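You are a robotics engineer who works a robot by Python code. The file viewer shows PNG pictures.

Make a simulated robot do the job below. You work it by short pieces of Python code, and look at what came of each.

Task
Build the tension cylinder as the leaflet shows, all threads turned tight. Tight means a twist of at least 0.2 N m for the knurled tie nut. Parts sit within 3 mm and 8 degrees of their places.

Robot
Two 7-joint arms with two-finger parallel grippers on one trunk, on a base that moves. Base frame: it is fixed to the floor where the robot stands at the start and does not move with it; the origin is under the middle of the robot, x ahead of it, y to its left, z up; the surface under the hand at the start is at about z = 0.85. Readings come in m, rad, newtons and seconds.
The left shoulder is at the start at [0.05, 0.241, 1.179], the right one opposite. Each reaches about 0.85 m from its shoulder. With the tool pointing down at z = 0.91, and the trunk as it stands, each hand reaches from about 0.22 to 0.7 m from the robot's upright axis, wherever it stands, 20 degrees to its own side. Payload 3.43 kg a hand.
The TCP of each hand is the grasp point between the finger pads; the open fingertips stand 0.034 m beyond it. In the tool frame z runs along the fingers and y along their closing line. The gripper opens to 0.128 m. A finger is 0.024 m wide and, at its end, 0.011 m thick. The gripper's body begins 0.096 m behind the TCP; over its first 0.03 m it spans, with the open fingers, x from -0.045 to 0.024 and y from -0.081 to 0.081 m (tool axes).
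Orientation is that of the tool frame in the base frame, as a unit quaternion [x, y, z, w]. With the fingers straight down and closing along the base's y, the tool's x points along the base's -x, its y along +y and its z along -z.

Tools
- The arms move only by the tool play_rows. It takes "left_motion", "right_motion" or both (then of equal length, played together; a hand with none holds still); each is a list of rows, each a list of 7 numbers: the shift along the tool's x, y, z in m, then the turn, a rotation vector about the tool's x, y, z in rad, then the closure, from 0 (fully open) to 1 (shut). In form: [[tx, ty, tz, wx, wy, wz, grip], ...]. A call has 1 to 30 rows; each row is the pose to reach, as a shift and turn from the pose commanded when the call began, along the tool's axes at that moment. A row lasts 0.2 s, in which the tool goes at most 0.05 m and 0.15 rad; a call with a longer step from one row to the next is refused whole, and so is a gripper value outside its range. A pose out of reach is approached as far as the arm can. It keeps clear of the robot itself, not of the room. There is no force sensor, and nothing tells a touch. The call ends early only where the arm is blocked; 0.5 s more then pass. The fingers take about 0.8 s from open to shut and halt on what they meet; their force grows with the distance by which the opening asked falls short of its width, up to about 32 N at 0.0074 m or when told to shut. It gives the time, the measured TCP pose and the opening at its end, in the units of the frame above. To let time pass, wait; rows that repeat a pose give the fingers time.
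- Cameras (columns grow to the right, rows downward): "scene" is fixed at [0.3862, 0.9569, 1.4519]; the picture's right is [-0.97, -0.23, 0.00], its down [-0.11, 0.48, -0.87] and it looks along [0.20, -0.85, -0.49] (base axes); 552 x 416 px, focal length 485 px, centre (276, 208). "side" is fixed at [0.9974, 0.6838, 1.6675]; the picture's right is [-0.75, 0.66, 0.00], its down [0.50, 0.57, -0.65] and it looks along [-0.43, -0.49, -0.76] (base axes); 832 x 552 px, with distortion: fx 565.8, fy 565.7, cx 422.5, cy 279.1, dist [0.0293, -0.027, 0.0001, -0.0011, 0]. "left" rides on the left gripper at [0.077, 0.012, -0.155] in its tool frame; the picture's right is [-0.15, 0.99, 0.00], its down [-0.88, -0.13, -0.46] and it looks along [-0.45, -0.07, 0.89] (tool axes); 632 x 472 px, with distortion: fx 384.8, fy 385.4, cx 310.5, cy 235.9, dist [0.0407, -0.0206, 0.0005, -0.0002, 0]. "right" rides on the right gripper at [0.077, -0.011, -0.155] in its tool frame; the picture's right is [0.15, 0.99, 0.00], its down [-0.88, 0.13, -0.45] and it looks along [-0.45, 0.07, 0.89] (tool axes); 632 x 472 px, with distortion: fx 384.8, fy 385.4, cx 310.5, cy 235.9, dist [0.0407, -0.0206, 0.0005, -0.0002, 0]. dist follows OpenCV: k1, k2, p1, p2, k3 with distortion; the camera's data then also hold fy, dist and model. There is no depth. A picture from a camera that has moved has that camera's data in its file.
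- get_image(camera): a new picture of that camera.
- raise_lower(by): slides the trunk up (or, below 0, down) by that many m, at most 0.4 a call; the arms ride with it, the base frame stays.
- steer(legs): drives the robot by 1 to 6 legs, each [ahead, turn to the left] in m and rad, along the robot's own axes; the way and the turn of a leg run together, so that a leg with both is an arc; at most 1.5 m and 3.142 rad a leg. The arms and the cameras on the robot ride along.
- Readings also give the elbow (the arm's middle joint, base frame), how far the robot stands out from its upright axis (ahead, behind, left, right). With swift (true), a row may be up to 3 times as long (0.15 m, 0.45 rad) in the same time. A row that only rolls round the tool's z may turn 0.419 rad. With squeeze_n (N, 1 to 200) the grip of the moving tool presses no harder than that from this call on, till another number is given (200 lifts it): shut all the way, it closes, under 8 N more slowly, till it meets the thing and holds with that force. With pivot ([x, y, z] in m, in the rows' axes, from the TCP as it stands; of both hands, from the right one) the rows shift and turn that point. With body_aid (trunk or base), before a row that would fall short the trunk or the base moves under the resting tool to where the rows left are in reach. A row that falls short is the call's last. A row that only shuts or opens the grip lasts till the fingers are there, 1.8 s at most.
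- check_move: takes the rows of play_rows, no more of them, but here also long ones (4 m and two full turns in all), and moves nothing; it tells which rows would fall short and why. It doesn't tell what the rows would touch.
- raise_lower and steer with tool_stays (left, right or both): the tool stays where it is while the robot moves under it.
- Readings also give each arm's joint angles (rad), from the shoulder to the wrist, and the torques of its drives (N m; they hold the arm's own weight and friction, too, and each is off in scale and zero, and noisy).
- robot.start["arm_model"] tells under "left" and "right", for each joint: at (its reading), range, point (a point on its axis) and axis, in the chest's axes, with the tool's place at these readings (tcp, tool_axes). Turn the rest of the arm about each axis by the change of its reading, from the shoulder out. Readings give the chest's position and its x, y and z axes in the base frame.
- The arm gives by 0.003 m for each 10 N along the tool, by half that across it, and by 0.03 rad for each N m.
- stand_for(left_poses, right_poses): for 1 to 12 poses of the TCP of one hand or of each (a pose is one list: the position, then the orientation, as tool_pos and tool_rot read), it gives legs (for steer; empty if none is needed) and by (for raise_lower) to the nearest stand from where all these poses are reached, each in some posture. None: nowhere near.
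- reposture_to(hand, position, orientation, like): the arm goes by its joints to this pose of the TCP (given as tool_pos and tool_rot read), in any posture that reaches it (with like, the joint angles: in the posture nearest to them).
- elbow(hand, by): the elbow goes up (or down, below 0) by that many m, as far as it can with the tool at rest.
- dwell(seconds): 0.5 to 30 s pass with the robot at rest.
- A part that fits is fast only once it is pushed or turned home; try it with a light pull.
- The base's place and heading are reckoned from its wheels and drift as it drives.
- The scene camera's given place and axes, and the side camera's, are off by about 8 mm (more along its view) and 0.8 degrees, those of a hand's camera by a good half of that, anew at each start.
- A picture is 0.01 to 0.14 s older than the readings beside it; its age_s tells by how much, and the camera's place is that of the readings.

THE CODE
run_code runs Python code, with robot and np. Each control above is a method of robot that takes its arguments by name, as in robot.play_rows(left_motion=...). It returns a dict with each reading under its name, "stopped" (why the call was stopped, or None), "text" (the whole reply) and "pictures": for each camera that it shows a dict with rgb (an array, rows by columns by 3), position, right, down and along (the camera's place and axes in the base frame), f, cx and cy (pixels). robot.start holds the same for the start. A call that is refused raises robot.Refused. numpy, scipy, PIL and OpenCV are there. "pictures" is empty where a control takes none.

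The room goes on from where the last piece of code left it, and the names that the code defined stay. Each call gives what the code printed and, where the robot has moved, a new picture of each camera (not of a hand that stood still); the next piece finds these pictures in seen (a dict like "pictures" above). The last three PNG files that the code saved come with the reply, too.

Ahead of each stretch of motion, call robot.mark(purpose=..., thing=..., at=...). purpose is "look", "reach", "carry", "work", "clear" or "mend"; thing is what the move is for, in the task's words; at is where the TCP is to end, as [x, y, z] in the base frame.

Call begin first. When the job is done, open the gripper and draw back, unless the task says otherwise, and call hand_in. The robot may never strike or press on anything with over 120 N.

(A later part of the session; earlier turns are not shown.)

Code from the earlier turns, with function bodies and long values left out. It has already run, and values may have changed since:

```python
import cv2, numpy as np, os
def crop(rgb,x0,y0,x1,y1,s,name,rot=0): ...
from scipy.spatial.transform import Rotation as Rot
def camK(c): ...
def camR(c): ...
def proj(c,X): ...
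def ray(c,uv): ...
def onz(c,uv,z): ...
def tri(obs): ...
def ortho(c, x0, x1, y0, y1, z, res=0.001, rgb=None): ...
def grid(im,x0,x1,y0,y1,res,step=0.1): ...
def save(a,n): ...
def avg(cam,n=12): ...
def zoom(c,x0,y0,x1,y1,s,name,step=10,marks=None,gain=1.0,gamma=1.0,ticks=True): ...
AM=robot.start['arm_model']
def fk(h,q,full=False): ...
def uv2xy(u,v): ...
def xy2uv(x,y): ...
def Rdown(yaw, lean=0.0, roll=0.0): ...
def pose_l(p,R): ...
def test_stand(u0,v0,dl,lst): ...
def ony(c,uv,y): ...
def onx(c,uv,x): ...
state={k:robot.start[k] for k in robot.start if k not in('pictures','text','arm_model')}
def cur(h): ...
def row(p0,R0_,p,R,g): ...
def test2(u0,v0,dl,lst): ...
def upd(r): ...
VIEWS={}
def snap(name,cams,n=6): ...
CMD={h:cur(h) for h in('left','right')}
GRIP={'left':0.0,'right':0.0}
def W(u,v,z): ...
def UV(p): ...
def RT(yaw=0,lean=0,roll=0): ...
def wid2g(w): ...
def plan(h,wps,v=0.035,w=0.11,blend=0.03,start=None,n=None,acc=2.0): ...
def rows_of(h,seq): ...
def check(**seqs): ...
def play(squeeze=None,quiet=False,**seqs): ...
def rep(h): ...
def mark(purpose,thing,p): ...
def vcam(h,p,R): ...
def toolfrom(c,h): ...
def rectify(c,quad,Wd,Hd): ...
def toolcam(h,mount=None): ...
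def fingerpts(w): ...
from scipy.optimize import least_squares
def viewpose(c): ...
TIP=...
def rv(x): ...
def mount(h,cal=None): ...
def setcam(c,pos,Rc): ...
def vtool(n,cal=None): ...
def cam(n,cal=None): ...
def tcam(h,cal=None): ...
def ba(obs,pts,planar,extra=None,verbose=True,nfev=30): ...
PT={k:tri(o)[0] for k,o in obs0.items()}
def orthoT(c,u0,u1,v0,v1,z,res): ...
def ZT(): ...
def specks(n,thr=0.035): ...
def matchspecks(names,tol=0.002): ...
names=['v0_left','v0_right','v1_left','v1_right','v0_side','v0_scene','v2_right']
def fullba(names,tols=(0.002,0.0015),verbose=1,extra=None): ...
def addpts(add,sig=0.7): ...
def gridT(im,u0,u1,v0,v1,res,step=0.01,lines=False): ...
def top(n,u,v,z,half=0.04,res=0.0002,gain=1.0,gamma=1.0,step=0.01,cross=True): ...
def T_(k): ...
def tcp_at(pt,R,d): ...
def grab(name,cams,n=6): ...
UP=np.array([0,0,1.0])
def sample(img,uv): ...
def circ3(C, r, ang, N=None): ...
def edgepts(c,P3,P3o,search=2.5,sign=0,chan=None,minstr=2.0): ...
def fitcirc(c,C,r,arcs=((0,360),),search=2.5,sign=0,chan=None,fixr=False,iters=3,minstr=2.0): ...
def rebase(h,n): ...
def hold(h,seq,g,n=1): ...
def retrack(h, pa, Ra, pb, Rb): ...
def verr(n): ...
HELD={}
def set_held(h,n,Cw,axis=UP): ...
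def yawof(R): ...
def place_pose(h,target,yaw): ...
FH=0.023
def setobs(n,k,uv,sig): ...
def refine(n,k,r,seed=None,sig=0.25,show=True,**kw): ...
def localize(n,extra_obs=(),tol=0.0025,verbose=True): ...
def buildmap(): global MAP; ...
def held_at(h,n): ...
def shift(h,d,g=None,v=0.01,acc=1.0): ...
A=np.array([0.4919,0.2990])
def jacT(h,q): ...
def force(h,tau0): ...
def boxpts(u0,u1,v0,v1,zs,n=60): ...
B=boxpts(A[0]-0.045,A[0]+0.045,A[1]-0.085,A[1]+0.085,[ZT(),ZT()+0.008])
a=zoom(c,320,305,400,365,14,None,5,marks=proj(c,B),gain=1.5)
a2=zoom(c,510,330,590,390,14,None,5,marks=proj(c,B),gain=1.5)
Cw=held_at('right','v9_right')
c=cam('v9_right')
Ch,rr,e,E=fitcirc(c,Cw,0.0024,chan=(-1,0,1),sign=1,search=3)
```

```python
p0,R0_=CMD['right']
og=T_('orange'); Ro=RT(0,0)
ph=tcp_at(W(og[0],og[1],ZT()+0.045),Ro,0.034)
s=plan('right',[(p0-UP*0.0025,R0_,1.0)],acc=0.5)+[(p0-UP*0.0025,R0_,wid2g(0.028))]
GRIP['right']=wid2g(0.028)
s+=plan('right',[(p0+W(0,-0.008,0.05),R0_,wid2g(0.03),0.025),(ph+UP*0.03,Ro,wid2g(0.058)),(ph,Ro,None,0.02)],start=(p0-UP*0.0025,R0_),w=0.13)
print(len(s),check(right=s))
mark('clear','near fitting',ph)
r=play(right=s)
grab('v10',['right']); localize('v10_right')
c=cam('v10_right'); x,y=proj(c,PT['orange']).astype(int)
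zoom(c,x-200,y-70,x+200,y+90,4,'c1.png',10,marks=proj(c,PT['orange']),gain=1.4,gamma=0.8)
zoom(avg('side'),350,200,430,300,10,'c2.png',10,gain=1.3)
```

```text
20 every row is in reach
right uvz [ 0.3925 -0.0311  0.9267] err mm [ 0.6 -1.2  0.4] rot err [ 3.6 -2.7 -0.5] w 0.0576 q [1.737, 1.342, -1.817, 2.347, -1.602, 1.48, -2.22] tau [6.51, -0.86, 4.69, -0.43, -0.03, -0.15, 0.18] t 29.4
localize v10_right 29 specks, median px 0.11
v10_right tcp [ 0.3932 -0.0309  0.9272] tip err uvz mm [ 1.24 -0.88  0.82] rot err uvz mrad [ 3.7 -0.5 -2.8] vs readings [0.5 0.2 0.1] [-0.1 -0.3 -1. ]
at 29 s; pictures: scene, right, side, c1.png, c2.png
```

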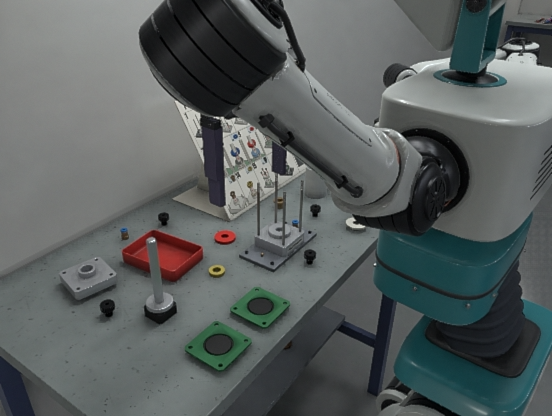

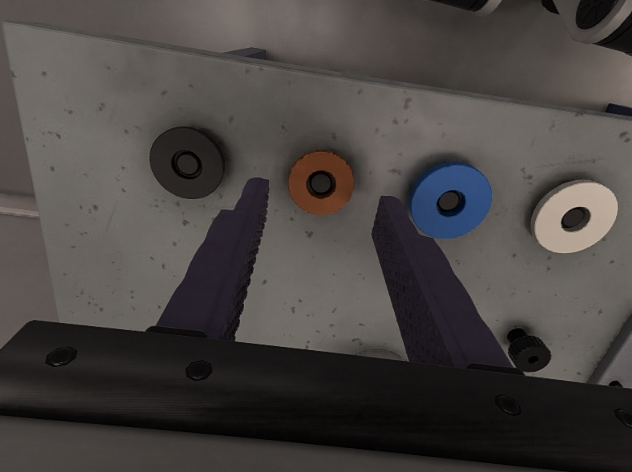

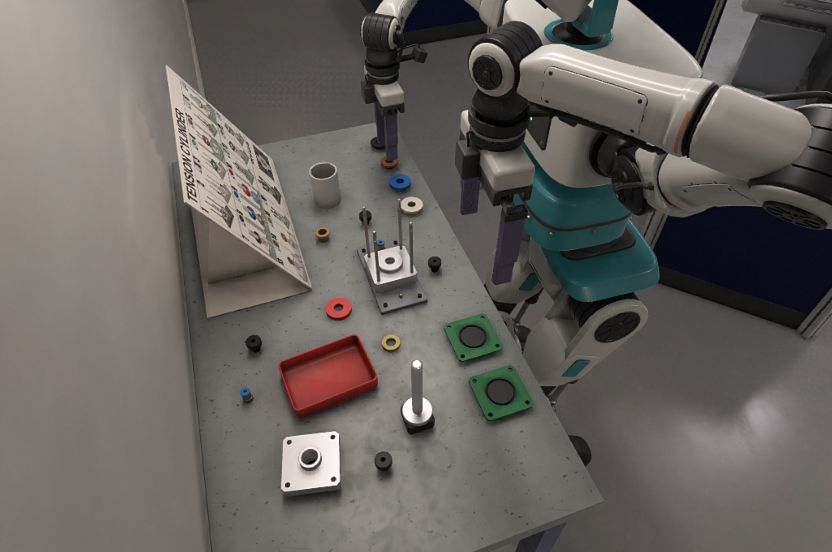

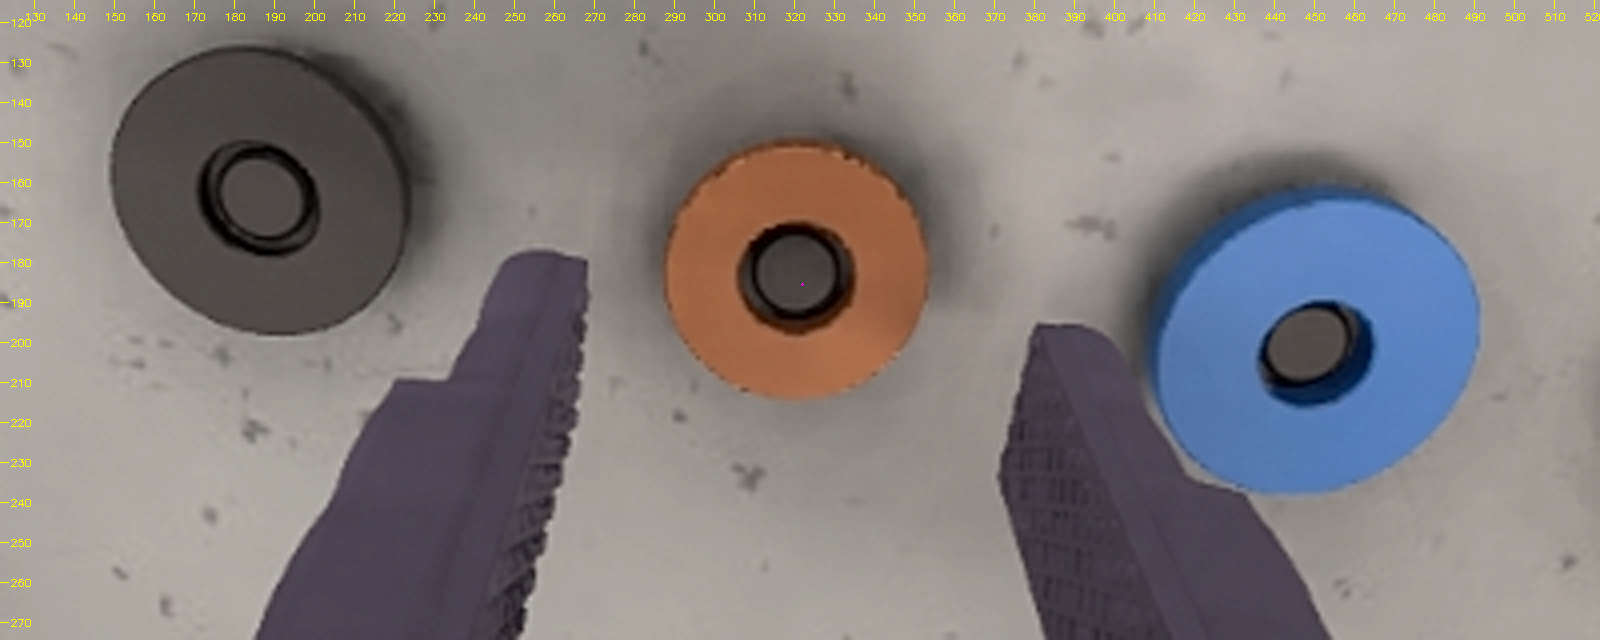

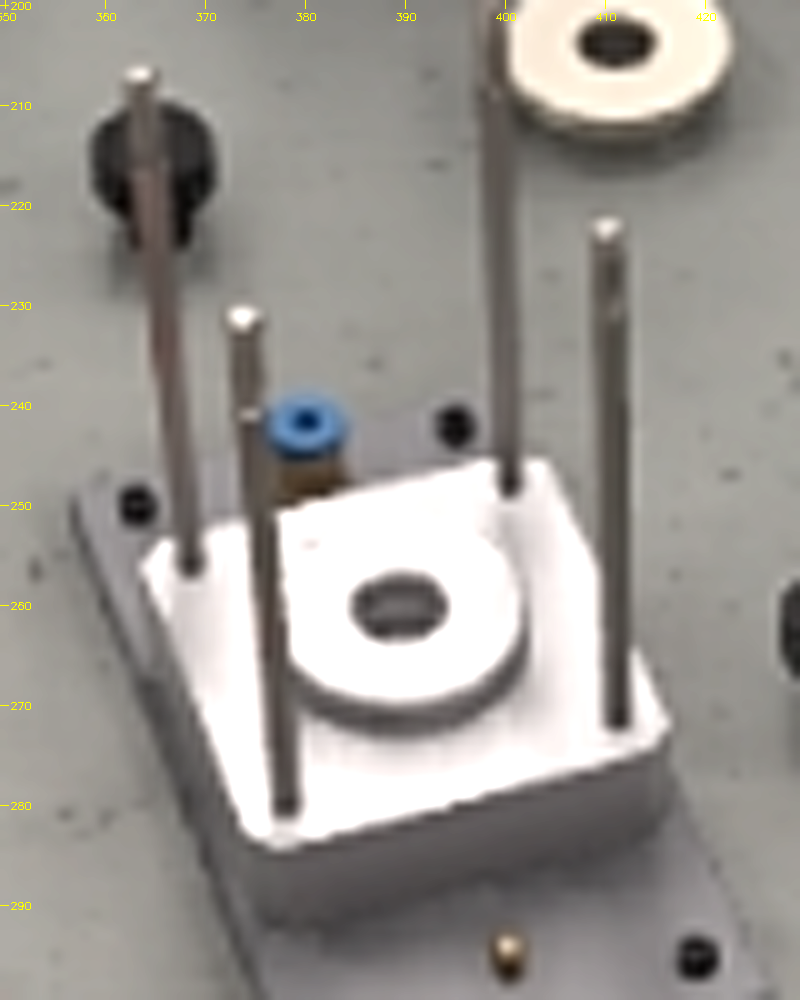

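```python
def chest(): return np.array(state['chest position']),np.array(state['chest axes']).T
def fkw(h,q):
    pc,Rc=chest(); p,R,pts,ax=fk(h,q,True); return pc+Rc@p,Rc@R,pts@Rc.T+pc
def ik(h,p,R,q0,wq=0.01,elb=None):
    lo,hi=np.array(AM[h]['range']).T
    def f(q):
        pp,RR,pts=fkw(h,q)
        r=np.r_[(pp-p)*100,Rot.from_matrix(RR@R.T).as_rotvec()*30,wq*(q-q0)]
        return r if elb is None else np.r_[r,(pts[3,2]-elb)*3]
    o=least_squares(f,np.clip(q0,lo+1e-3,hi-1e-3),bounds=(lo,hi)); return o.x,np.linalg.norm(o.fun[:6])
sd_=cam('v0_side'); print('back edge',UV(onz(sd_,(205,480),ZT())),UV(onz(sd_,(185,300),ZT())))
qc=np.array(state['left_joint angles']); print(qc,UV(fkw('left',qc)[0]))
fb=T_('fitB'); Rb=RT(-10,15)
for tgt,R in[(W(0.62,0.50,1.12),RT(-10,10)),(tcp_at(W(fb[0],fb[1],ZT()+0.0165),Rb,0.028),Rb)]+[(tcp_at(W(A[0],A[1]+0.063,ZT()+0.025),RT(y,15),0.028),RT(y,15)) for y in(-50,-60,-70)]:
    for elb in(1.12,1.2,1.3):
        q,e=ik('left',tgt,R,np.array([1.8,0.4,1.5,1.3,1.3,1.6,-2.3]),elb=elb); print(UV(tgt).round(3),q.round(2),round(e,3),UV(fkw('left',q)[2][3]).round(3))
```

```text
back edge [0.86510513 0.58701617 0.84733843] [0.86722623 0.22790671 0.84733843]
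[-0.187  2.243  0.759  2.218 -0.757  1.515 -2.187] [0.40924608 0.50433421 1.13863688]
[0.62 0.5  1.12] [ 1.95 -0.06  2.57  0.03  0.58  2.   -3.  ] 15.109 [0.466 0.495 1.277]
[0.62 0.5  1.12] [ 1.95 -0.06  2.57  0.03  0.58  2.   -3.  ] 15.109 [0.466 0.495 1.277]
[0.62 0.5  1.12] [ 1.95 -0.06  2.57  0.03  0.58  2.   -3.  ] 15.109 [0.466 0.495 1.277]
[0.779 0.476 0.891] [ 1.48 -0.08  2.57  0.03  0.47  1.28 -3.  ] 7.366 [0.478 0.487 1.135]
[0.779 0.476 0.891] [ 1.48 -0.08  2.57  0.03  0.47  1.28 -3.  ] 7.366 [0.478 0.487 1.135]
[0.779 0.476 0.891] [ 1.48 -0.08  2.57  0.03  0.47  1.28 -3.  ] 7.366 [0.478 0.487 1.135]
[0.487 0.368 0.899] [ 2.19 -0.4   2.57  2.17  1.63  1.13  0.79] 13.521 [0.408 0.396 1.333]
[0.487 0.368 0.899] [ 2.19 -0.4   2.57  2.17  1.63  1.13  0.79] 13.521 [0.408 0.396 1.334]
[0.487 0.368 0.899] [ 2.19 -0.4   2.57  2.17  1.63  1.13  0.79] 13.521 [0.408 0.396 1.334]
[0.488 0.368 0.899] [ 2.18 -0.4   2.57  2.12  1.57  1.15  0.69] 12.874 [0.41  0.396 1.331]
[0.488 0.368 0.899] [ 2.18 -0.4   2.57  2.12  1.57  1.15  0.69] 12.874 [0.41  0.396 1.331]
[0.488 0.368 0.899] [ 2.18 -0.4   2.57  2.12  1.57  1.15  0.69] 12.874 [0.41  0.396 1.331]
[0.489 0.369 0.899] [ 2.17 -0.4   2.57  2.07  1.52  1.17  0.59] 12.321 [0.412 0.396 1.327]
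[0.489 0.369 0.899] [ 2.17 -0.4   2.57  2.07  1.52  1.17  0.59] 12.321 [0.412 0.396 1.327]
[0.489 0.369 0.899] [ 2.17 -0.4   2.57  2.07  1.52  1.17  0.59] 12.321 [0.412 0.396 1.327]
at 29 s; pictures: none, as the robot has not moved
```

```python
for tgt,R in[(W(0.62,0.50,1.12),RT(-10,10)),(tcp_at(W(fb[0],fb[1],ZT()+0.0165),Rb,0.028),Rb)]+[(tcp_at(W(A[0],A[1]+0.063,ZT()+0.025),RT(y,15),0.028),RT(y,15)) for y in(-50,-60,-70)]:
    for elb in(1.12,1.2,1.3):
        q,e=ik('left',tgt,R,np.array([1.8,0.4,-1.5,1.3,-1.3,1.6,-2.3]),elb=elb); print(UV(tgt).round(3),q.round(2),round(e,3),UV(fkw('left',q)[2][3]).round(3))
```

```text
[0.62 0.5  1.12] [ 1.58  0.76 -1.01  1.65 -1.65  2.01 -2.39] 0.009 [0.424 0.709 1.192]
[0.62 0.5  1.12] [ 1.62  0.78 -1.07  1.65 -1.62  1.97 -2.39] 0.0 [0.421 0.712 1.2  ]
[0.62 0.5  1.12] [ 2.16  0.82 -1.83  1.65 -1.28  1.59 -2.44] 0.0 [0.379 0.725 1.3  ]
[0.779 0.476 0.891] [ 1.34  0.5  -1.32  1.03 -1.92  1.34 -2.72] 0.0 [0.458 0.636 1.12 ]
[0.779 0.476 0.891] [ 1.68  0.47 -2.03  1.03 -1.39  1.04 -2.7 ] 0.0 [0.466 0.628 1.2  ]
[0.779 0.476 0.891] [ 1.88  0.3  -2.57  1.03 -0.84  0.8  -2.84] 0.004 [0.469 0.585 1.254]
[0.487 0.368 0.899] [ 1.31  0.79 -1.48  2.24 -1.94  1.4  -2.48] 0.0 [0.414 0.713 1.12 ]
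[0.487 0.368 0.899] [ 1.69  0.76 -1.89  2.24 -1.84  1.13 -2.39] 0.0 [0.426 0.705 1.2  ]
[0.487 0.368 0.899] [ 2.09  0.56 -2.33  2.24 -1.72  0.76 -2.29] 0.0 [0.426 0.66  1.3  ]
[0.488 0.368 0.899] [ 1.3   0.81 -1.47  2.22 -1.88  1.37 -2.7 ] 0.0 [0.411 0.718 1.12 ]
[0.488 0.368 0.899] [ 1.69  0.78 -1.89  2.22 -1.78  1.1  -2.62] 0.0 [0.422 0.711 1.2  ]
[0.488 0.368 0.899] [ 2.09  0.58 -2.35  2.22 -1.64  0.72 -2.56] 0.0 [0.423 0.665 1.3  ]
[0.489 0.369 0.899] [ 1.3   0.82 -1.45  2.18 -1.83  1.35 -2.92] 0.0 [0.408 0.721 1.12 ]
[0.489 0.369 0.899] [ 1.69  0.79 -1.89  2.18 -1.71  1.08 -2.86] 0.0 [0.42  0.714 1.2  ]
[0.489 0.369 0.899] [ 2.1   0.59 -2.36  2.18 -1.54  0.7  -2.84] 0.0 [0.422 0.668 1.3  ]
at 29 s; pictures: none, as the robot has not moved
```

```python
tgt=W(0.66,0.49,1.10); Rt=RT(-10,15)
q1,e=ik('left',tgt,Rt,np.array([1.9,0.8,-1.45,1.65,-1.45,1.8,-2.4]),elb=1.25); print(q1.round(2),e)
for t in np.linspace(0,1,11):
    p,R,pts=fkw('left',qc+(q1-qc)*t); print(round(t,1),'tip',UV(p+R[:,2]*0.034).round(3),'dir',UV(R[:,2]).round(2),'wrist',UV(pts[5]).round(3),'elbow',UV(pts[3]).round(3))
```

```text
[ 1.88  0.81 -1.54  1.6  -1.52  1.62 -2.43] 1.1329603825355504e-06
0.0 tip [0.409 0.504 1.105] dir [ 0. -0. -1.] wrist [0.409 0.505 1.375] elbow [0.244 0.756 1.376]
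0.1 tip [0.442 0.546 1.12 ] dir [ 0.1  -0.11 -0.99] wrist [0.416 0.574 1.387] elbow [0.208 0.788 1.344]
0.2 tip [0.466 0.582 1.123] dir [ 0.17 -0.21 -0.96] wrist [0.42  0.639 1.383] elbow [0.188 0.812 1.302]
0.3 tip [0.488 0.607 1.114] dir [ 0.22 -0.31 -0.93] wrist [0.428 0.69  1.364] elbow [0.184 0.828 1.256]
0.4 tip [0.511 0.614 1.096] dir [ 0.24 -0.39 -0.89] wrist [0.447 0.72  1.336] elbow [0.198 0.835 1.212]
0.5 tip [0.537 0.603 1.076] dir [ 0.23 -0.45 -0.86] wrist [0.476 0.726 1.309] elbow [0.227 0.833 1.178]
0.6 tip [0.564 0.578 1.059] dir [ 0.2  -0.48 -0.86] wrist [0.511 0.708 1.29 ] elbow [0.267 0.823 1.159]
0.7 tip [0.59  0.545 1.048] dir [ 0.16 -0.46 -0.87] wrist [0.547 0.669 1.284] elbow [0.311 0.805 1.156]
0.8 tip [0.615 0.514 1.044] dir [ 0.15 -0.38 -0.91] wrist [0.575 0.616 1.29 ] elbow [0.353 0.78  1.172]
0.9 tip [0.641 0.493 1.049] dir [ 0.18 -0.24 -0.96] wrist [0.593 0.557 1.306] elbow [0.387 0.751 1.205]
1.0 tip [0.669 0.488 1.067] dir [ 0.25 -0.04 -0.97] wrist [0.6   0.501 1.328] elbow [0.407 0.718 1.25 ]
at 29 s; pictures: none, as the robot has not moved
```

```python
tgt=W(0.66,0.49,1.14); Rt=RT(-10,15)
q1,e=ik('left',tgt,Rt,np.array([1.9,0.8,-1.45,1.65,-1.45,1.8,-2.4]),elb=1.27); print(q1.round(2),e)
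pgb=tcp_at(W(fb[0],fb[1],ZT()+0.0165),Rb,0.028)
mark('reach','far fitting',pgb)
r=upd(robot.reposture_to(hand='left',position=[float(x) for x in tgt],orientation=[float(x) for x in Rot.from_matrix(Rt).as_quat()],like=[float(x) for x in q1]))
CMD['left']=(tgt,Rt); rep('left'); print(r['text'])
grab('v11',['left']); localize('v11_left')
```

```text
[ 1.96  0.77 -1.54  1.53 -1.46  1.68 -2.46] 1.0805577930532254e-06
left uvz [0.6607 0.4895 1.1403] err mm [ 0.7 -0.5  0.3] rot err [-1.1 -0.5 -3.7] w 0.128 q [1.92, 0.766, -1.477, 1.529, -1.496, 1.712, -2.461] tau [12.52, -2.1, 6.53, -1.83, -0.23, -0.19, 0.0] t 34.0
t: 34.0
left_tool_pos: [0.7938, 0.2147, 1.1403]
left_tool_rot: [0.27, 0.954, -0.036, 0.126]
left_gripper_width: 0.128
left_joint angles: [1.92, 0.766, -1.477, 1.529, -1.496, 1.712, -2.461]
left_joint torques: [12.52, -2.1, 6.53, -1.83, -0.23, -0.19, 0.0]
left_elbow: [0.6416, 0.5098, 1.264]
right_tool_pos: [0.3541, -0.1722, 0.9269]
right_tool_rot: [0.186, 0.983, 0.002, 0.001]
right_gripper_width: 0.0576
right_joint angles: [1.745, 1.342, -1.827, 2.347, -1.6, 1.478, -2.22]
right_joint torques: [6.27, -1.02, 4.65, -0.48, -0.05, -0.11, 0.17]
right_elbow: [0.0875, -0.3126, 1.191]
trunk travel left (down, up): [-0.35, 0.051]
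robot x, y, heading: [0.2059, 0.2314, -0.459]
stands out: [0.566, 0.28, 0.507, 0.602]
chest position: [0.2018, 0.2334, 1.1791]
chest axes: [[0.8975, -0.4411, 0.0001], [0.4411, 0.8975, 0.0], [-0.0001, 0.0, 1.0]]
localize v11_left 28 specks, median px 0.12
v11_left tcp [0.6591 0.4916 1.1409] tip err uvz mm [-0.95  1.58  0.91] rot err uvz mrad [ 0.6  0.9 -2.6] vs readings [-0.4  1.5 -0.1] [1.5 0.8 0.8]
at 34 s; pictures: scene, left, side
```

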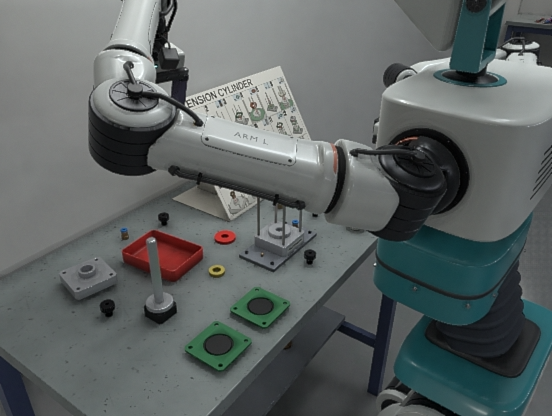

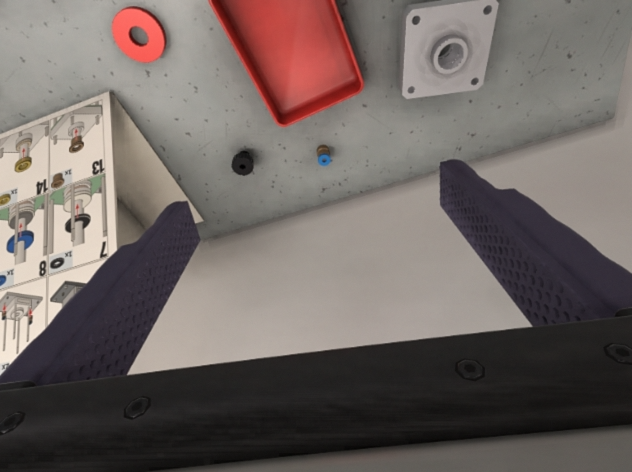

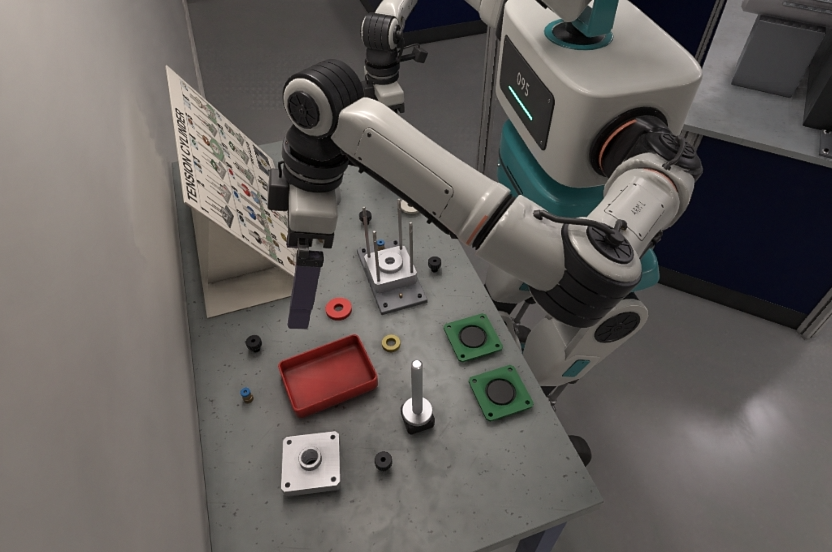

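```python
names+=['v10_right','v11_left']
refine('v11_left','fitB',0.0075,chan=(-1,0,1),sign=-1,search=3)
fullba(names,verbose=0); buildmap(); fb=T_('fitB'); print(fb,ZT())
pgb=tcp_at(W(fb[0],fb[1],ZT()+0.0165),Rb,0.028)
s=plan('left',[(pgb+W(-0.01,0,0.09),Rb,wid2g(0.045)),(pgb+UP*0.028,Rb,wid2g(0.04),0.025)])
print(len(s),check(left=s+[(pgb,Rb,0.7)]))
r=play(left=s)
grab('v12',['left']); localize('v12_left')
c=cam('v12_left'); x,y=proj(c,PT['fitB']).astype(int)
zoom(c,x-70,y-60,x+70,y+90,7,'c1.png',10,marks=proj(c,PT['fitB']),gain=1.1,gamma=0.8)
```

```text
v11_left fitB [323.7  159.63] [0.7866 0.4741 0.8715] r 7.57 e 0.16 90
map 238
[0.78697361 0.47351687 0.87122791] 0.847506180980139
11 every row is in reach
left uvz [0.7803 0.4751 0.918 ] err mm [ 0.4  0.3 -1.1] rot err [-4.9  0.5 -4.2] w 0.0397 q [1.541, 0.515, -1.627, 1.035, -1.665, 1.257, -2.693] tau [16.49, -0.26, 6.22, -0.97, -0.1, -0.12, -0.03] t 37.0
localize v12_left 13 specks, median px 0.19
v12_left tcp [0.7788 0.4741 0.9193] tip err uvz mm [-1.05 -0.79  0.28] rot err uvz mrad [-4.9 -0.1 -2.7] vs readings [-0.5 -0.6  0.5] [-0.7  0.4  0.8]
at 37 s; pictures: scene, left, side, c1.png
```

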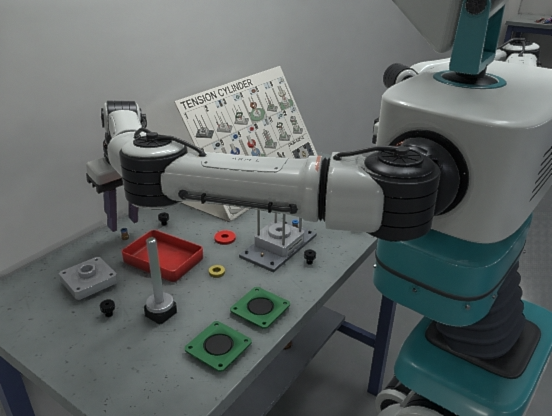

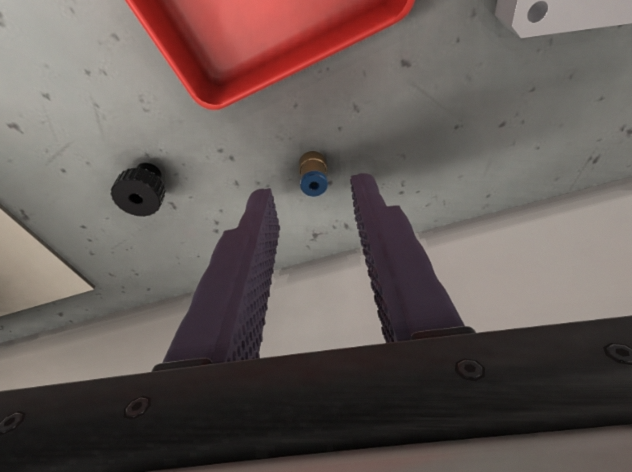

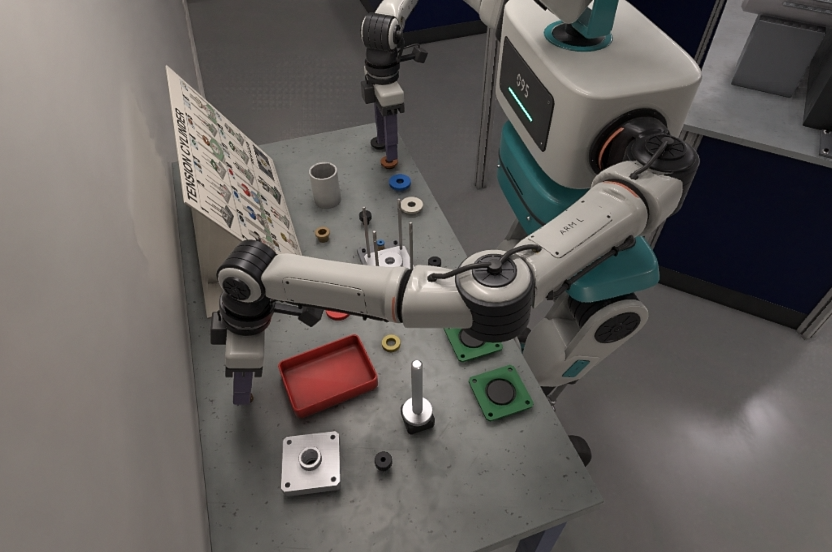

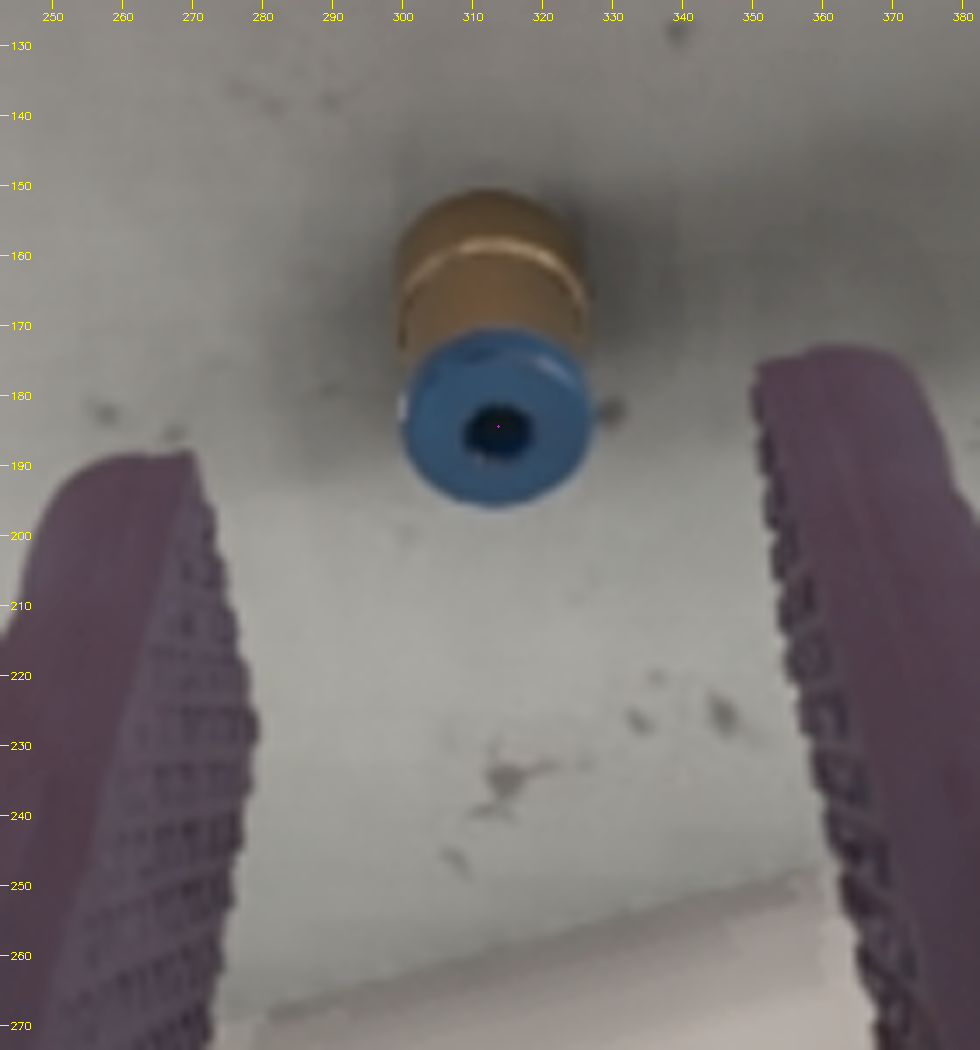

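```python
TIP['left']+=[((0.011,-0.01985,0.034),(269.7,188)),((0.011,0.01985,0.034),(350.5,175)),((-0.011,-0.01985,0.034),(279.5,227))]
refine('v12_left','fitB',0.0028,sign=1,search=2)
names.append('v12_left'); fullba(names); buildmap(); fb=T_('fitB'); print(fb,ZT()); verr('v12_left')
def tiperr(n):
    p,R=vtool(n); pc,Rc=VIEWS[n]['cmd']; return (p+R[:,2]*0.03)-(pc+Rc[:,2]*0.03)
pgb=tcp_at(W(fb[0],fb[1],ZT()+0.0165),Rb,0.028)-0.7*tiperr('v12_left')
r=play(left=hold('left',plan('left',[(pgb,Rb,None)],v=0.012),1.0))
grab('v13',['left']); localize('v13_left')
c=cam('v13_left'); x,y=proj(c,PT['fitB']).astype(int)
zoom(c,x-70,y-60,x+70,y+60,7,'c1.png',10,marks=proj(c,PT['fitB']),gain=1.1,gamma=0.8)
```

```text
v12_left fitB [313.8  185.34] [0.7876 0.4734 0.8712] r 2.59 e 0.1 90
iters 3 cost 226.7 n 2048
m_left [-1.4 -1.1  4.6  1.7 -5.9 11.1] +- [0.3 0.3 0.5 1.  1.2 1.2]
m_right [ 1.6 -5.3  0.8  5.6 -2.6  2.1] +- [0.3 0.3 0.5 0.7 0.9 1.1]
f_scene [-8.8  1.8 -6.4  5.  15.7  3.7] +- [1.5 1.2 1.5 1.4 1.3 1.3]
f_side [-2.3  0.3 -1.6 -3.7  2.7  3.8] +- [1.4 1.1 1.1 1.  1.1 1.1]
odo [-0.3 -7.7  8.4] +- [0.7 0.8 1.2]
zt [-2.9] +- [0.6]
{'v0_left': (45, 0.14), 'v0_right': (132, 0.11), 'v0_scene': (54, 0.22), 'v0_side': (94, 0.18), 'v10_right': (42, 0.06), 'v11_left': (63, 0.07), 'v12_left': (23, 0.07), 'v1_left': (93, 0.11), 'v1_right': (133, 0.07), 'v2_right': (22, 0.13), 'v3_right': (48, 0.06), 'v4_right': (33, 0.07), 'v5_right': (57, 0.07)}
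left tip [[0.1, -0.8], [-0.2, -1.6], [-0.5, 0.5], [-0.3, -0.3], [1.4, 0.3], [-1.5, 1.4], [0.1, -0.2]]
right tip [[0.3, 0.5], [-0.2, -0.3], [-0.1, 0.5], [0.2, -0.3], [1.2, 0.6], [-0.9, 0.2], [-1.1, -0.4]]
map 247
[0.78734715 0.47374117 0.87177393] 0.8471353995395967
v12_left tcp [0.779  0.4744 0.9191] tip err uvz mm [-0.87 -0.54  0.05] rot err uvz mrad [-4.9 -0.2 -2.9] vs readings [-0.4 -0.4  0.3] [-0.7  0.3  0.6]
left uvz [0.7791 0.4749 0.8917] err mm [-1.7 -0.5  1.1] rot err [-4.4  2.5 -4.2] w 0.0141 q [1.496, 0.508, -1.635, 1.018, -1.681, 1.21, -2.698] tau [17.01, -0.01, 6.29, -0.83, -0.13, -0.18, -0.01] t 39.0
localize v13_left 19 specks, median px 0.11
v13_left tcp [0.7791 0.4758 0.8915] tip err uvz mm [-1.75  0.26  0.84] rot err uvz mrad [-5.   0.3 -3.1] vs readings [ 0.6  0.4 -0.4] [-0.   0.5  0. ]
at 39 s; pictures: scene, left, side, c1.png
```

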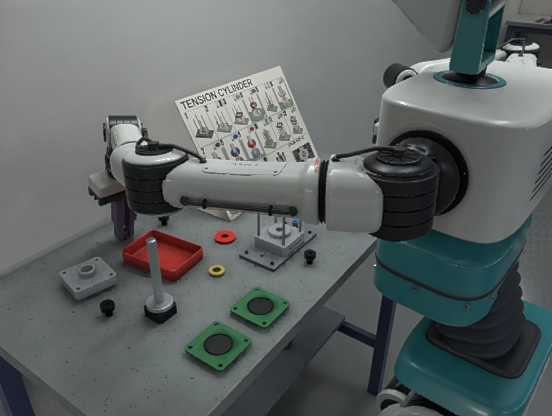

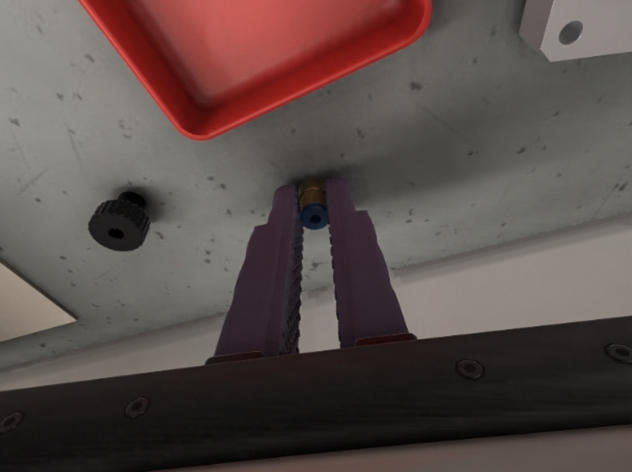

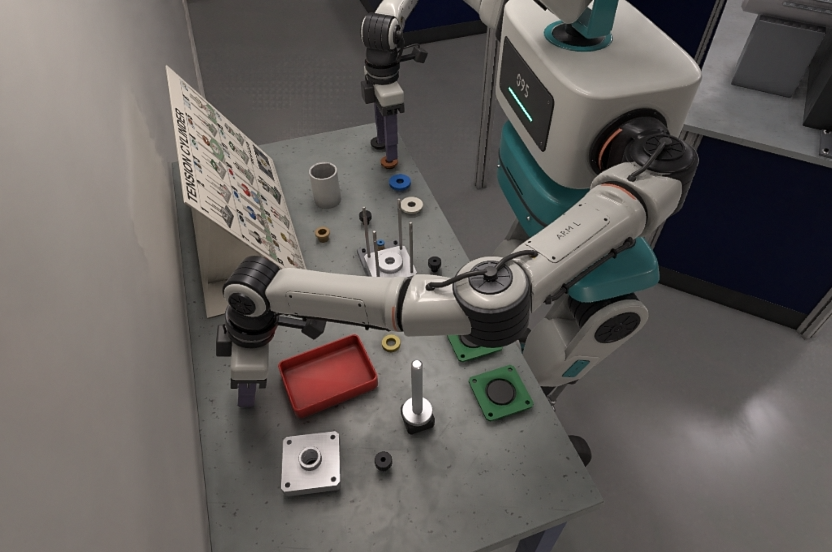

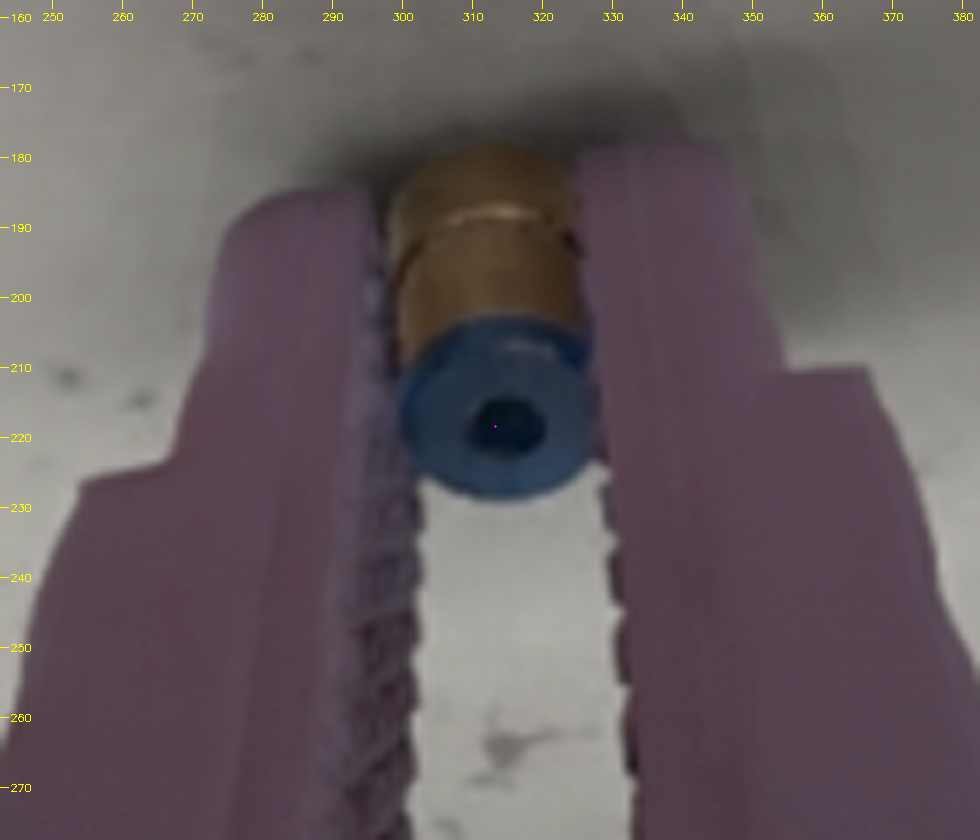

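```python
c=cam('v13_left'); FH=0.024
C0=PT['fitB'].copy(); C0[2]=ZT()+FH
Ch,rr,e,E=fitcirc(c,C0,0.0028,sign=1,search=2.5); print(UV(Ch),rr,e,proj(c,Ch))
Ct,rr,e,E=fitcirc(c,Ch,0.0075,arcs=((-60,40),),sign=1,search=2.5,fixr=True); print(UV(Ct),rr,e,proj(c,Ct))
Cb,rr,e,E=fitcirc(c,Ch-UP*FH,0.008,arcs=((120,220),),chan=(1,0,-1),sign=-1,search=2.5,fixr=True); print(UV(Cb),rr,e,proj(c,Cb))
set_held('left','v13_left',Ch); print(HELD['left']['pt'])
tgt=W(A[0],A[1]+0.063,ZT()+0.0155+0.004+FH)
pp,Rp=place_pose('left',tgt,-70)
p0,R0_=CMD['left']
s=plan('left',[(p0+W(-0.01,0,0.07),R0_,1.0,0.025),(np.r_[pp[:2],p0[2]+0.07]+W(0,0.012,0),Rp,1.0),(pp,Rp,1.0,0.015)],w=0.13)
print(len(s),check(left=s+[(pp-UP*0.02,Rp,1)]))
```

```text
[0.78837196 0.47430763 0.8711354 ] 0.002734200087628787 0.14432577055257903 [315.04225237 218.72361116]
[0.7877144  0.47428652 0.8711354 ] 0.0075 0.0831348314312334 [314.57789525 217.77287433]
[0.78869906 0.47407477 0.8471354 ] 0.008 0.13212594806982883 [312.87305413 190.77484086]
[-0.00381298  0.00026489  0.02209206]
17 every row is in reach
at 39 s; pictures: scene, side
```

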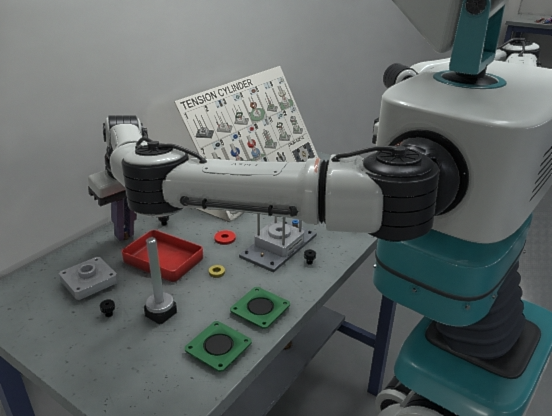

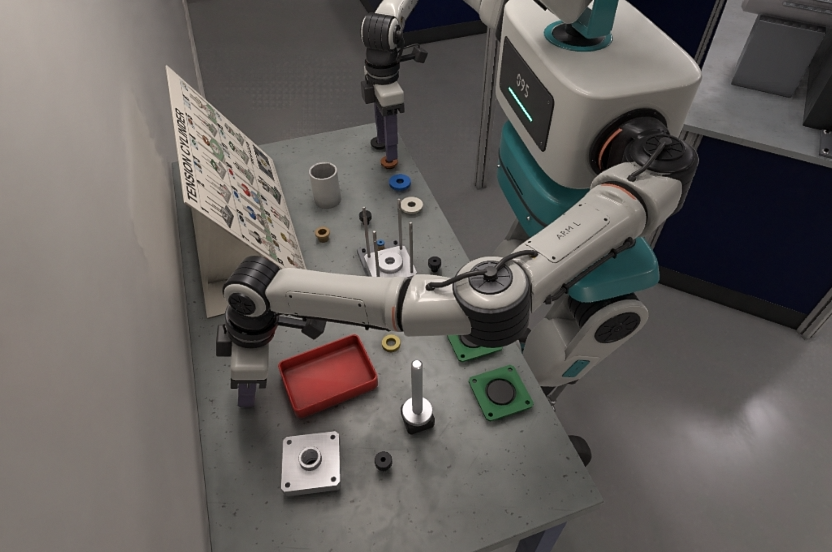

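```python
for n in['v12_left','v13_left']:
    c=cam(n)
    Cb,rr,e,E=fitcirc(c,W(0.7887,0.4738,ZT()),0.008,arcs=((75,265),) if n=='v12_left' else ((110,240),),chan=(1,0,-1),sign=-1,search=2.5); print(n,UV(Cb),rr,e,len(E))
    for hh in(0.023,0.024):
        Ct,rr,e,E=fitcirc(c,W(0.7885,0.4738,ZT()+hh),0.0075,arcs=((-95,75),) if n=='v12_left' else((-60,40),),sign=1,search=2.5); print('  top',hh,UV(Ct),rr,e)
c=cam('v12_left')
zoom(c,290,145,335,200,18,'c1.png',5,marks=np.vstack([proj(c,circ3(W(0.7885,0.4737,ZT()+z),r_,np.arange(0,360,10))) for z,r_ in((0,0.008),(0.023,0.0073))]),gain=1.4,gamma=0.8)
```

```text
v12_left [0.78789221 0.47348405 0.8471354 ] 0.007295238369645725 0.10269076914566874 43
  top 0.023 [0.78832944 0.47333799 0.8701354 ] 0.007384187455087218 0.08626339542846259
  top 0.024 [0.78765505 0.47352216 0.8711354 ] 0.00734183146667242 0.08614390874637733
v13_left [0.78830788 0.47404653 0.8471354 ] 0.007663308151800023 0.1430207295220038 32
  top 0.023 [0.78892987 0.47396697 0.8701354 ] 0.007168868479014434 0.05029260724990802
  top 0.024 [0.7881265  0.47419137 0.8711354 ] 0.007119661020678102 0.05041099908257304
at 39 s; pictures: c1.png
```

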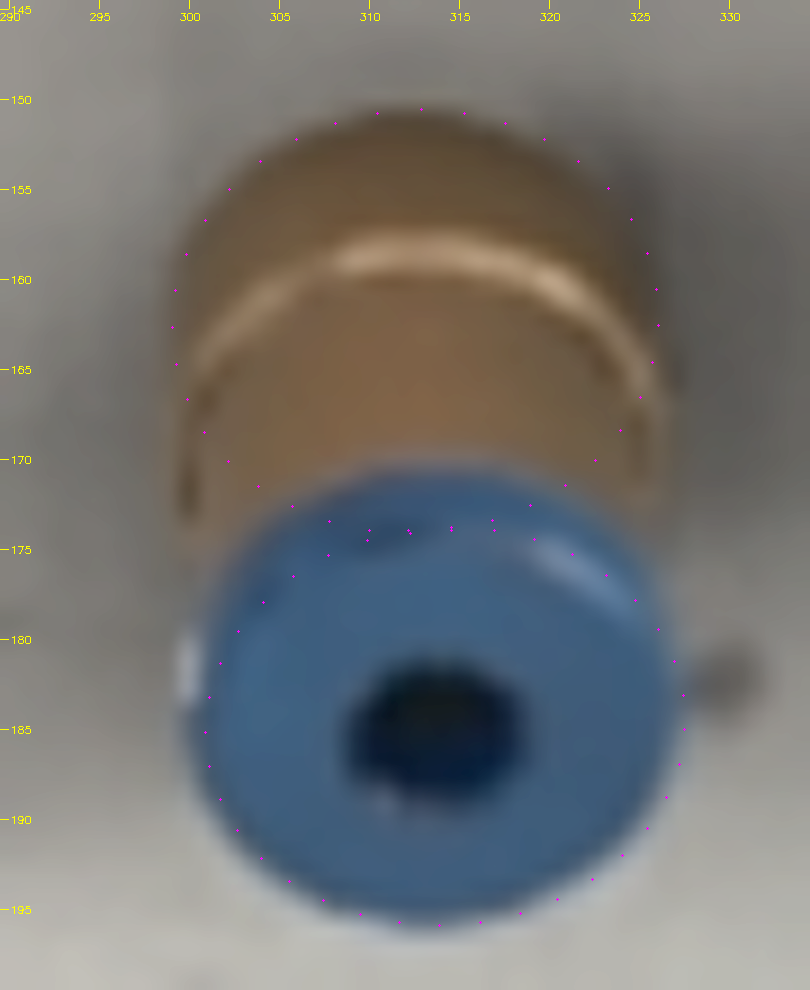

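```python
set_held('left','v13_left',W(0.7886,0.4741,ZT()))
A=np.mean([T_(k) for k in['bNR','bNL','bFR','bFL','boss','studL','studR']],0)[:2]; print(A,T_('studL'))
tgt=W(A[0],A[1]+0.063,PT['studL'][2]+0.004)
pp,Rp=place_pose('left',tgt,-70)
s=plan('left',[(p0+W(-0.01,0,0.07),R0_,1.0,0.025),(np.r_[pp[:2],p0[2]+0.07]+W(0,0.012,0),Rp,1.0),(pp,Rp,1.0,0.012)],w=0.13)
mark('carry','far fitting',pp-UP*0.012)
r=play(left=s)
grab('v14',['left']); localize('v14_left')
print(UV(held_at('left','v14_left')-tgt)*1000)
c=cam('v14_left')
zoom(c,180,110,450,360,4,'c1.png',10,marks=proj(c,[PT[k] for k in['studL','boss','tNL','tFL','bNL','bFL','bNR','bFR']]),gain=1.1,gamma=0.8)
```

```text
[0.49200872 0.2988532 ] [0.49223675 0.36199546 0.86263976]
left uvz [0.49   0.3703 0.9112] err mm [ 1.3 -0.6  0.2] rot err [-0.1 -3.8  1.4] w 0.014 q [1.525, 0.826, -1.653, 2.197, -1.728, 1.239, -2.889] tau [10.39, 0.4, 6.55, 0.03, -0.15, -0.28, 0.06] t 42.9
localize v14_left 58 specks, median px 0.12
v14_left tcp [0.4879 0.3715 0.9109] tip err uvz mm [-0.68  0.52 -0.03] rot err uvz mrad [-0.4 -2.9  2.8] vs readings [-0.7  1.1 -0.8] [-0.9  1.1 -0.9]
[-0.63125184  0.51443701 -0.02724891]
at 43 s; pictures: scene, left, side, c1.png
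```

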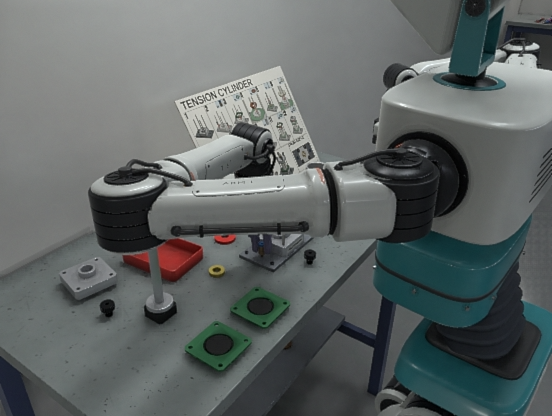

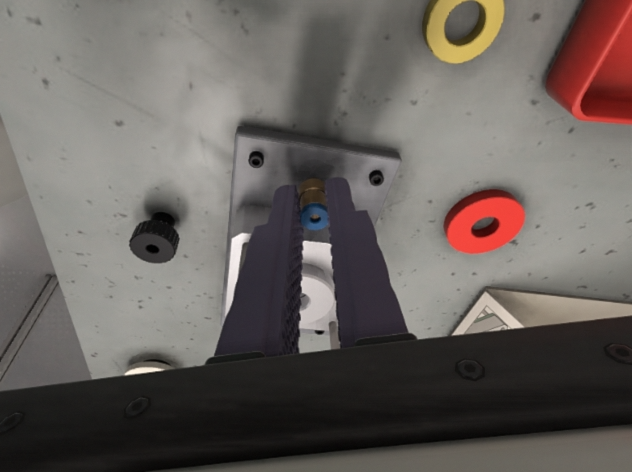

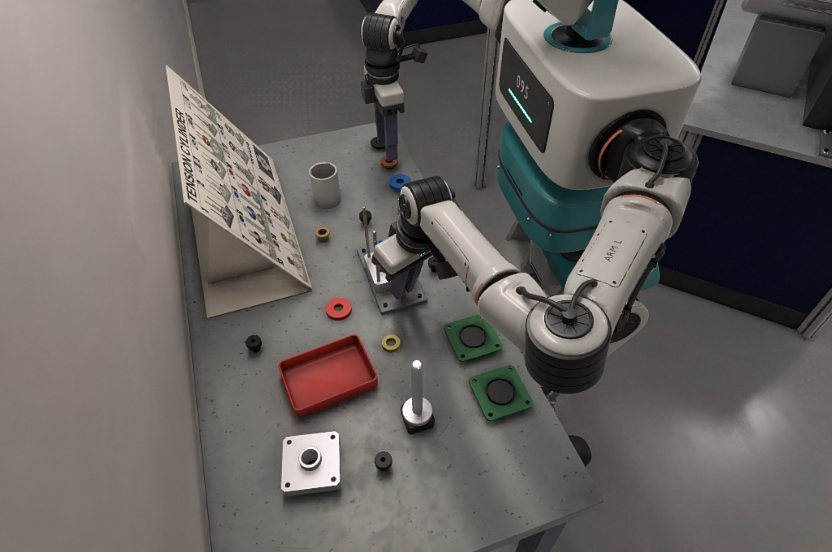

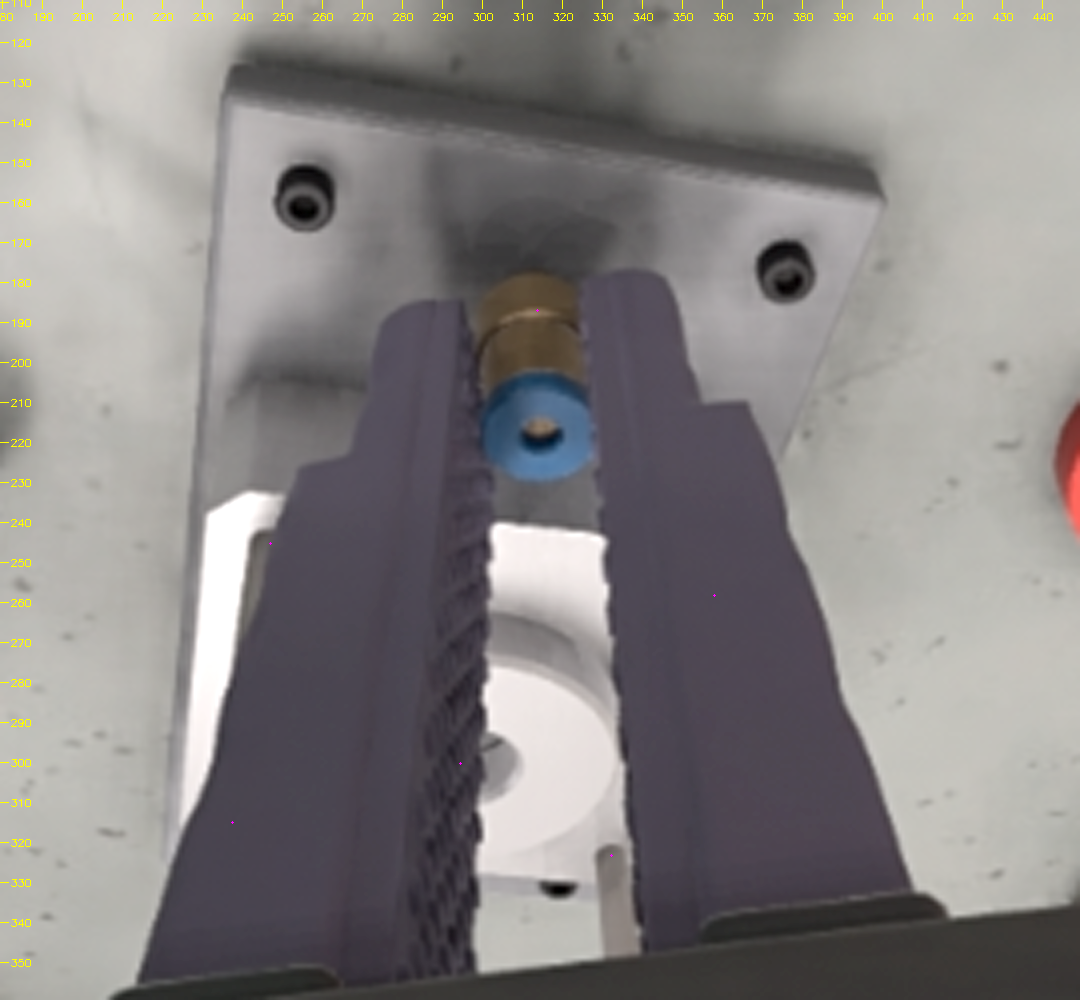

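```python
c=cam('v14_left')
# plate thickness from its left face
for uv_bot,uv_top in[((239,125.7),(236.5,134)),((397,152),(400.3,159.3))]:
    Xb=onz(c,uv_bot,ZT()); v_=ray(c,uv_top); t=((Xb-c['position'])[:2]@v_[:2])/(v_[:2]@v_[:2]); print(UV(Xb),(c['position']+t*v_)[2]-ZT())
e=held_at('left','v14_left')-tgt; p0,R0_=CMD['left']; d=-np.r_[e[:2],0]*0.8
s=plan('left',[(p0+d-UP*0.0025,R0_,None,0.002),(p0+d-UP*0.0125,R0_,None,0.004)],acc=1.0)
mark('work','far fitting onto its stud',s[-1][0])
tau0=np.array(state['left_joint torques'])
r=play(left=s)
grab('v15',['left']); VIEWS['v15_left']['sig']=1.5; localize('v15_left')
Cw=held_at('left','v15_left'); print(UV(Cw),Cw[2]-ZT(),force('left',tau0))
c=cam('v15_left')
zoom(c,240,130,390,260,7,'c1.png',10,gain=1.1,gamma=0.8)
```

```text
[0.44858635 0.3827416  0.8471354 ] 0.00920684928443094
[0.53620089 0.38261365 0.8471354 ] 0.007884088147723567
left uvz [0.4886 0.3686 0.9008] err mm [-0.6 -1.9  2.3] rot err [-7.3  0.7  2.3] w 0.0141 q [1.501, 0.827, -1.663, 2.187, -1.754, 1.216, -2.896] tau [7.47, 0.88, 3.38, -1.32, -0.48, 0.72, -0.05] t 44.1
localize v15_left 55 specks, median px 0.14
v15_left tcp [0.489  0.3706 0.9012] tip err uvz mm [-0.13 -0.14  2.79] rot err uvz mrad [-7.1 -2.7  1.7] vs readings [ 1.3  1.5 -0.5] [ 0.2 -0.6 -0.3]
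[0.49242699 0.36119096 0.85694893] 0.009813526771328518 [  2.1   0.6 -10.6]
at 44 s; pictures: scene, left, side, c1.png
```

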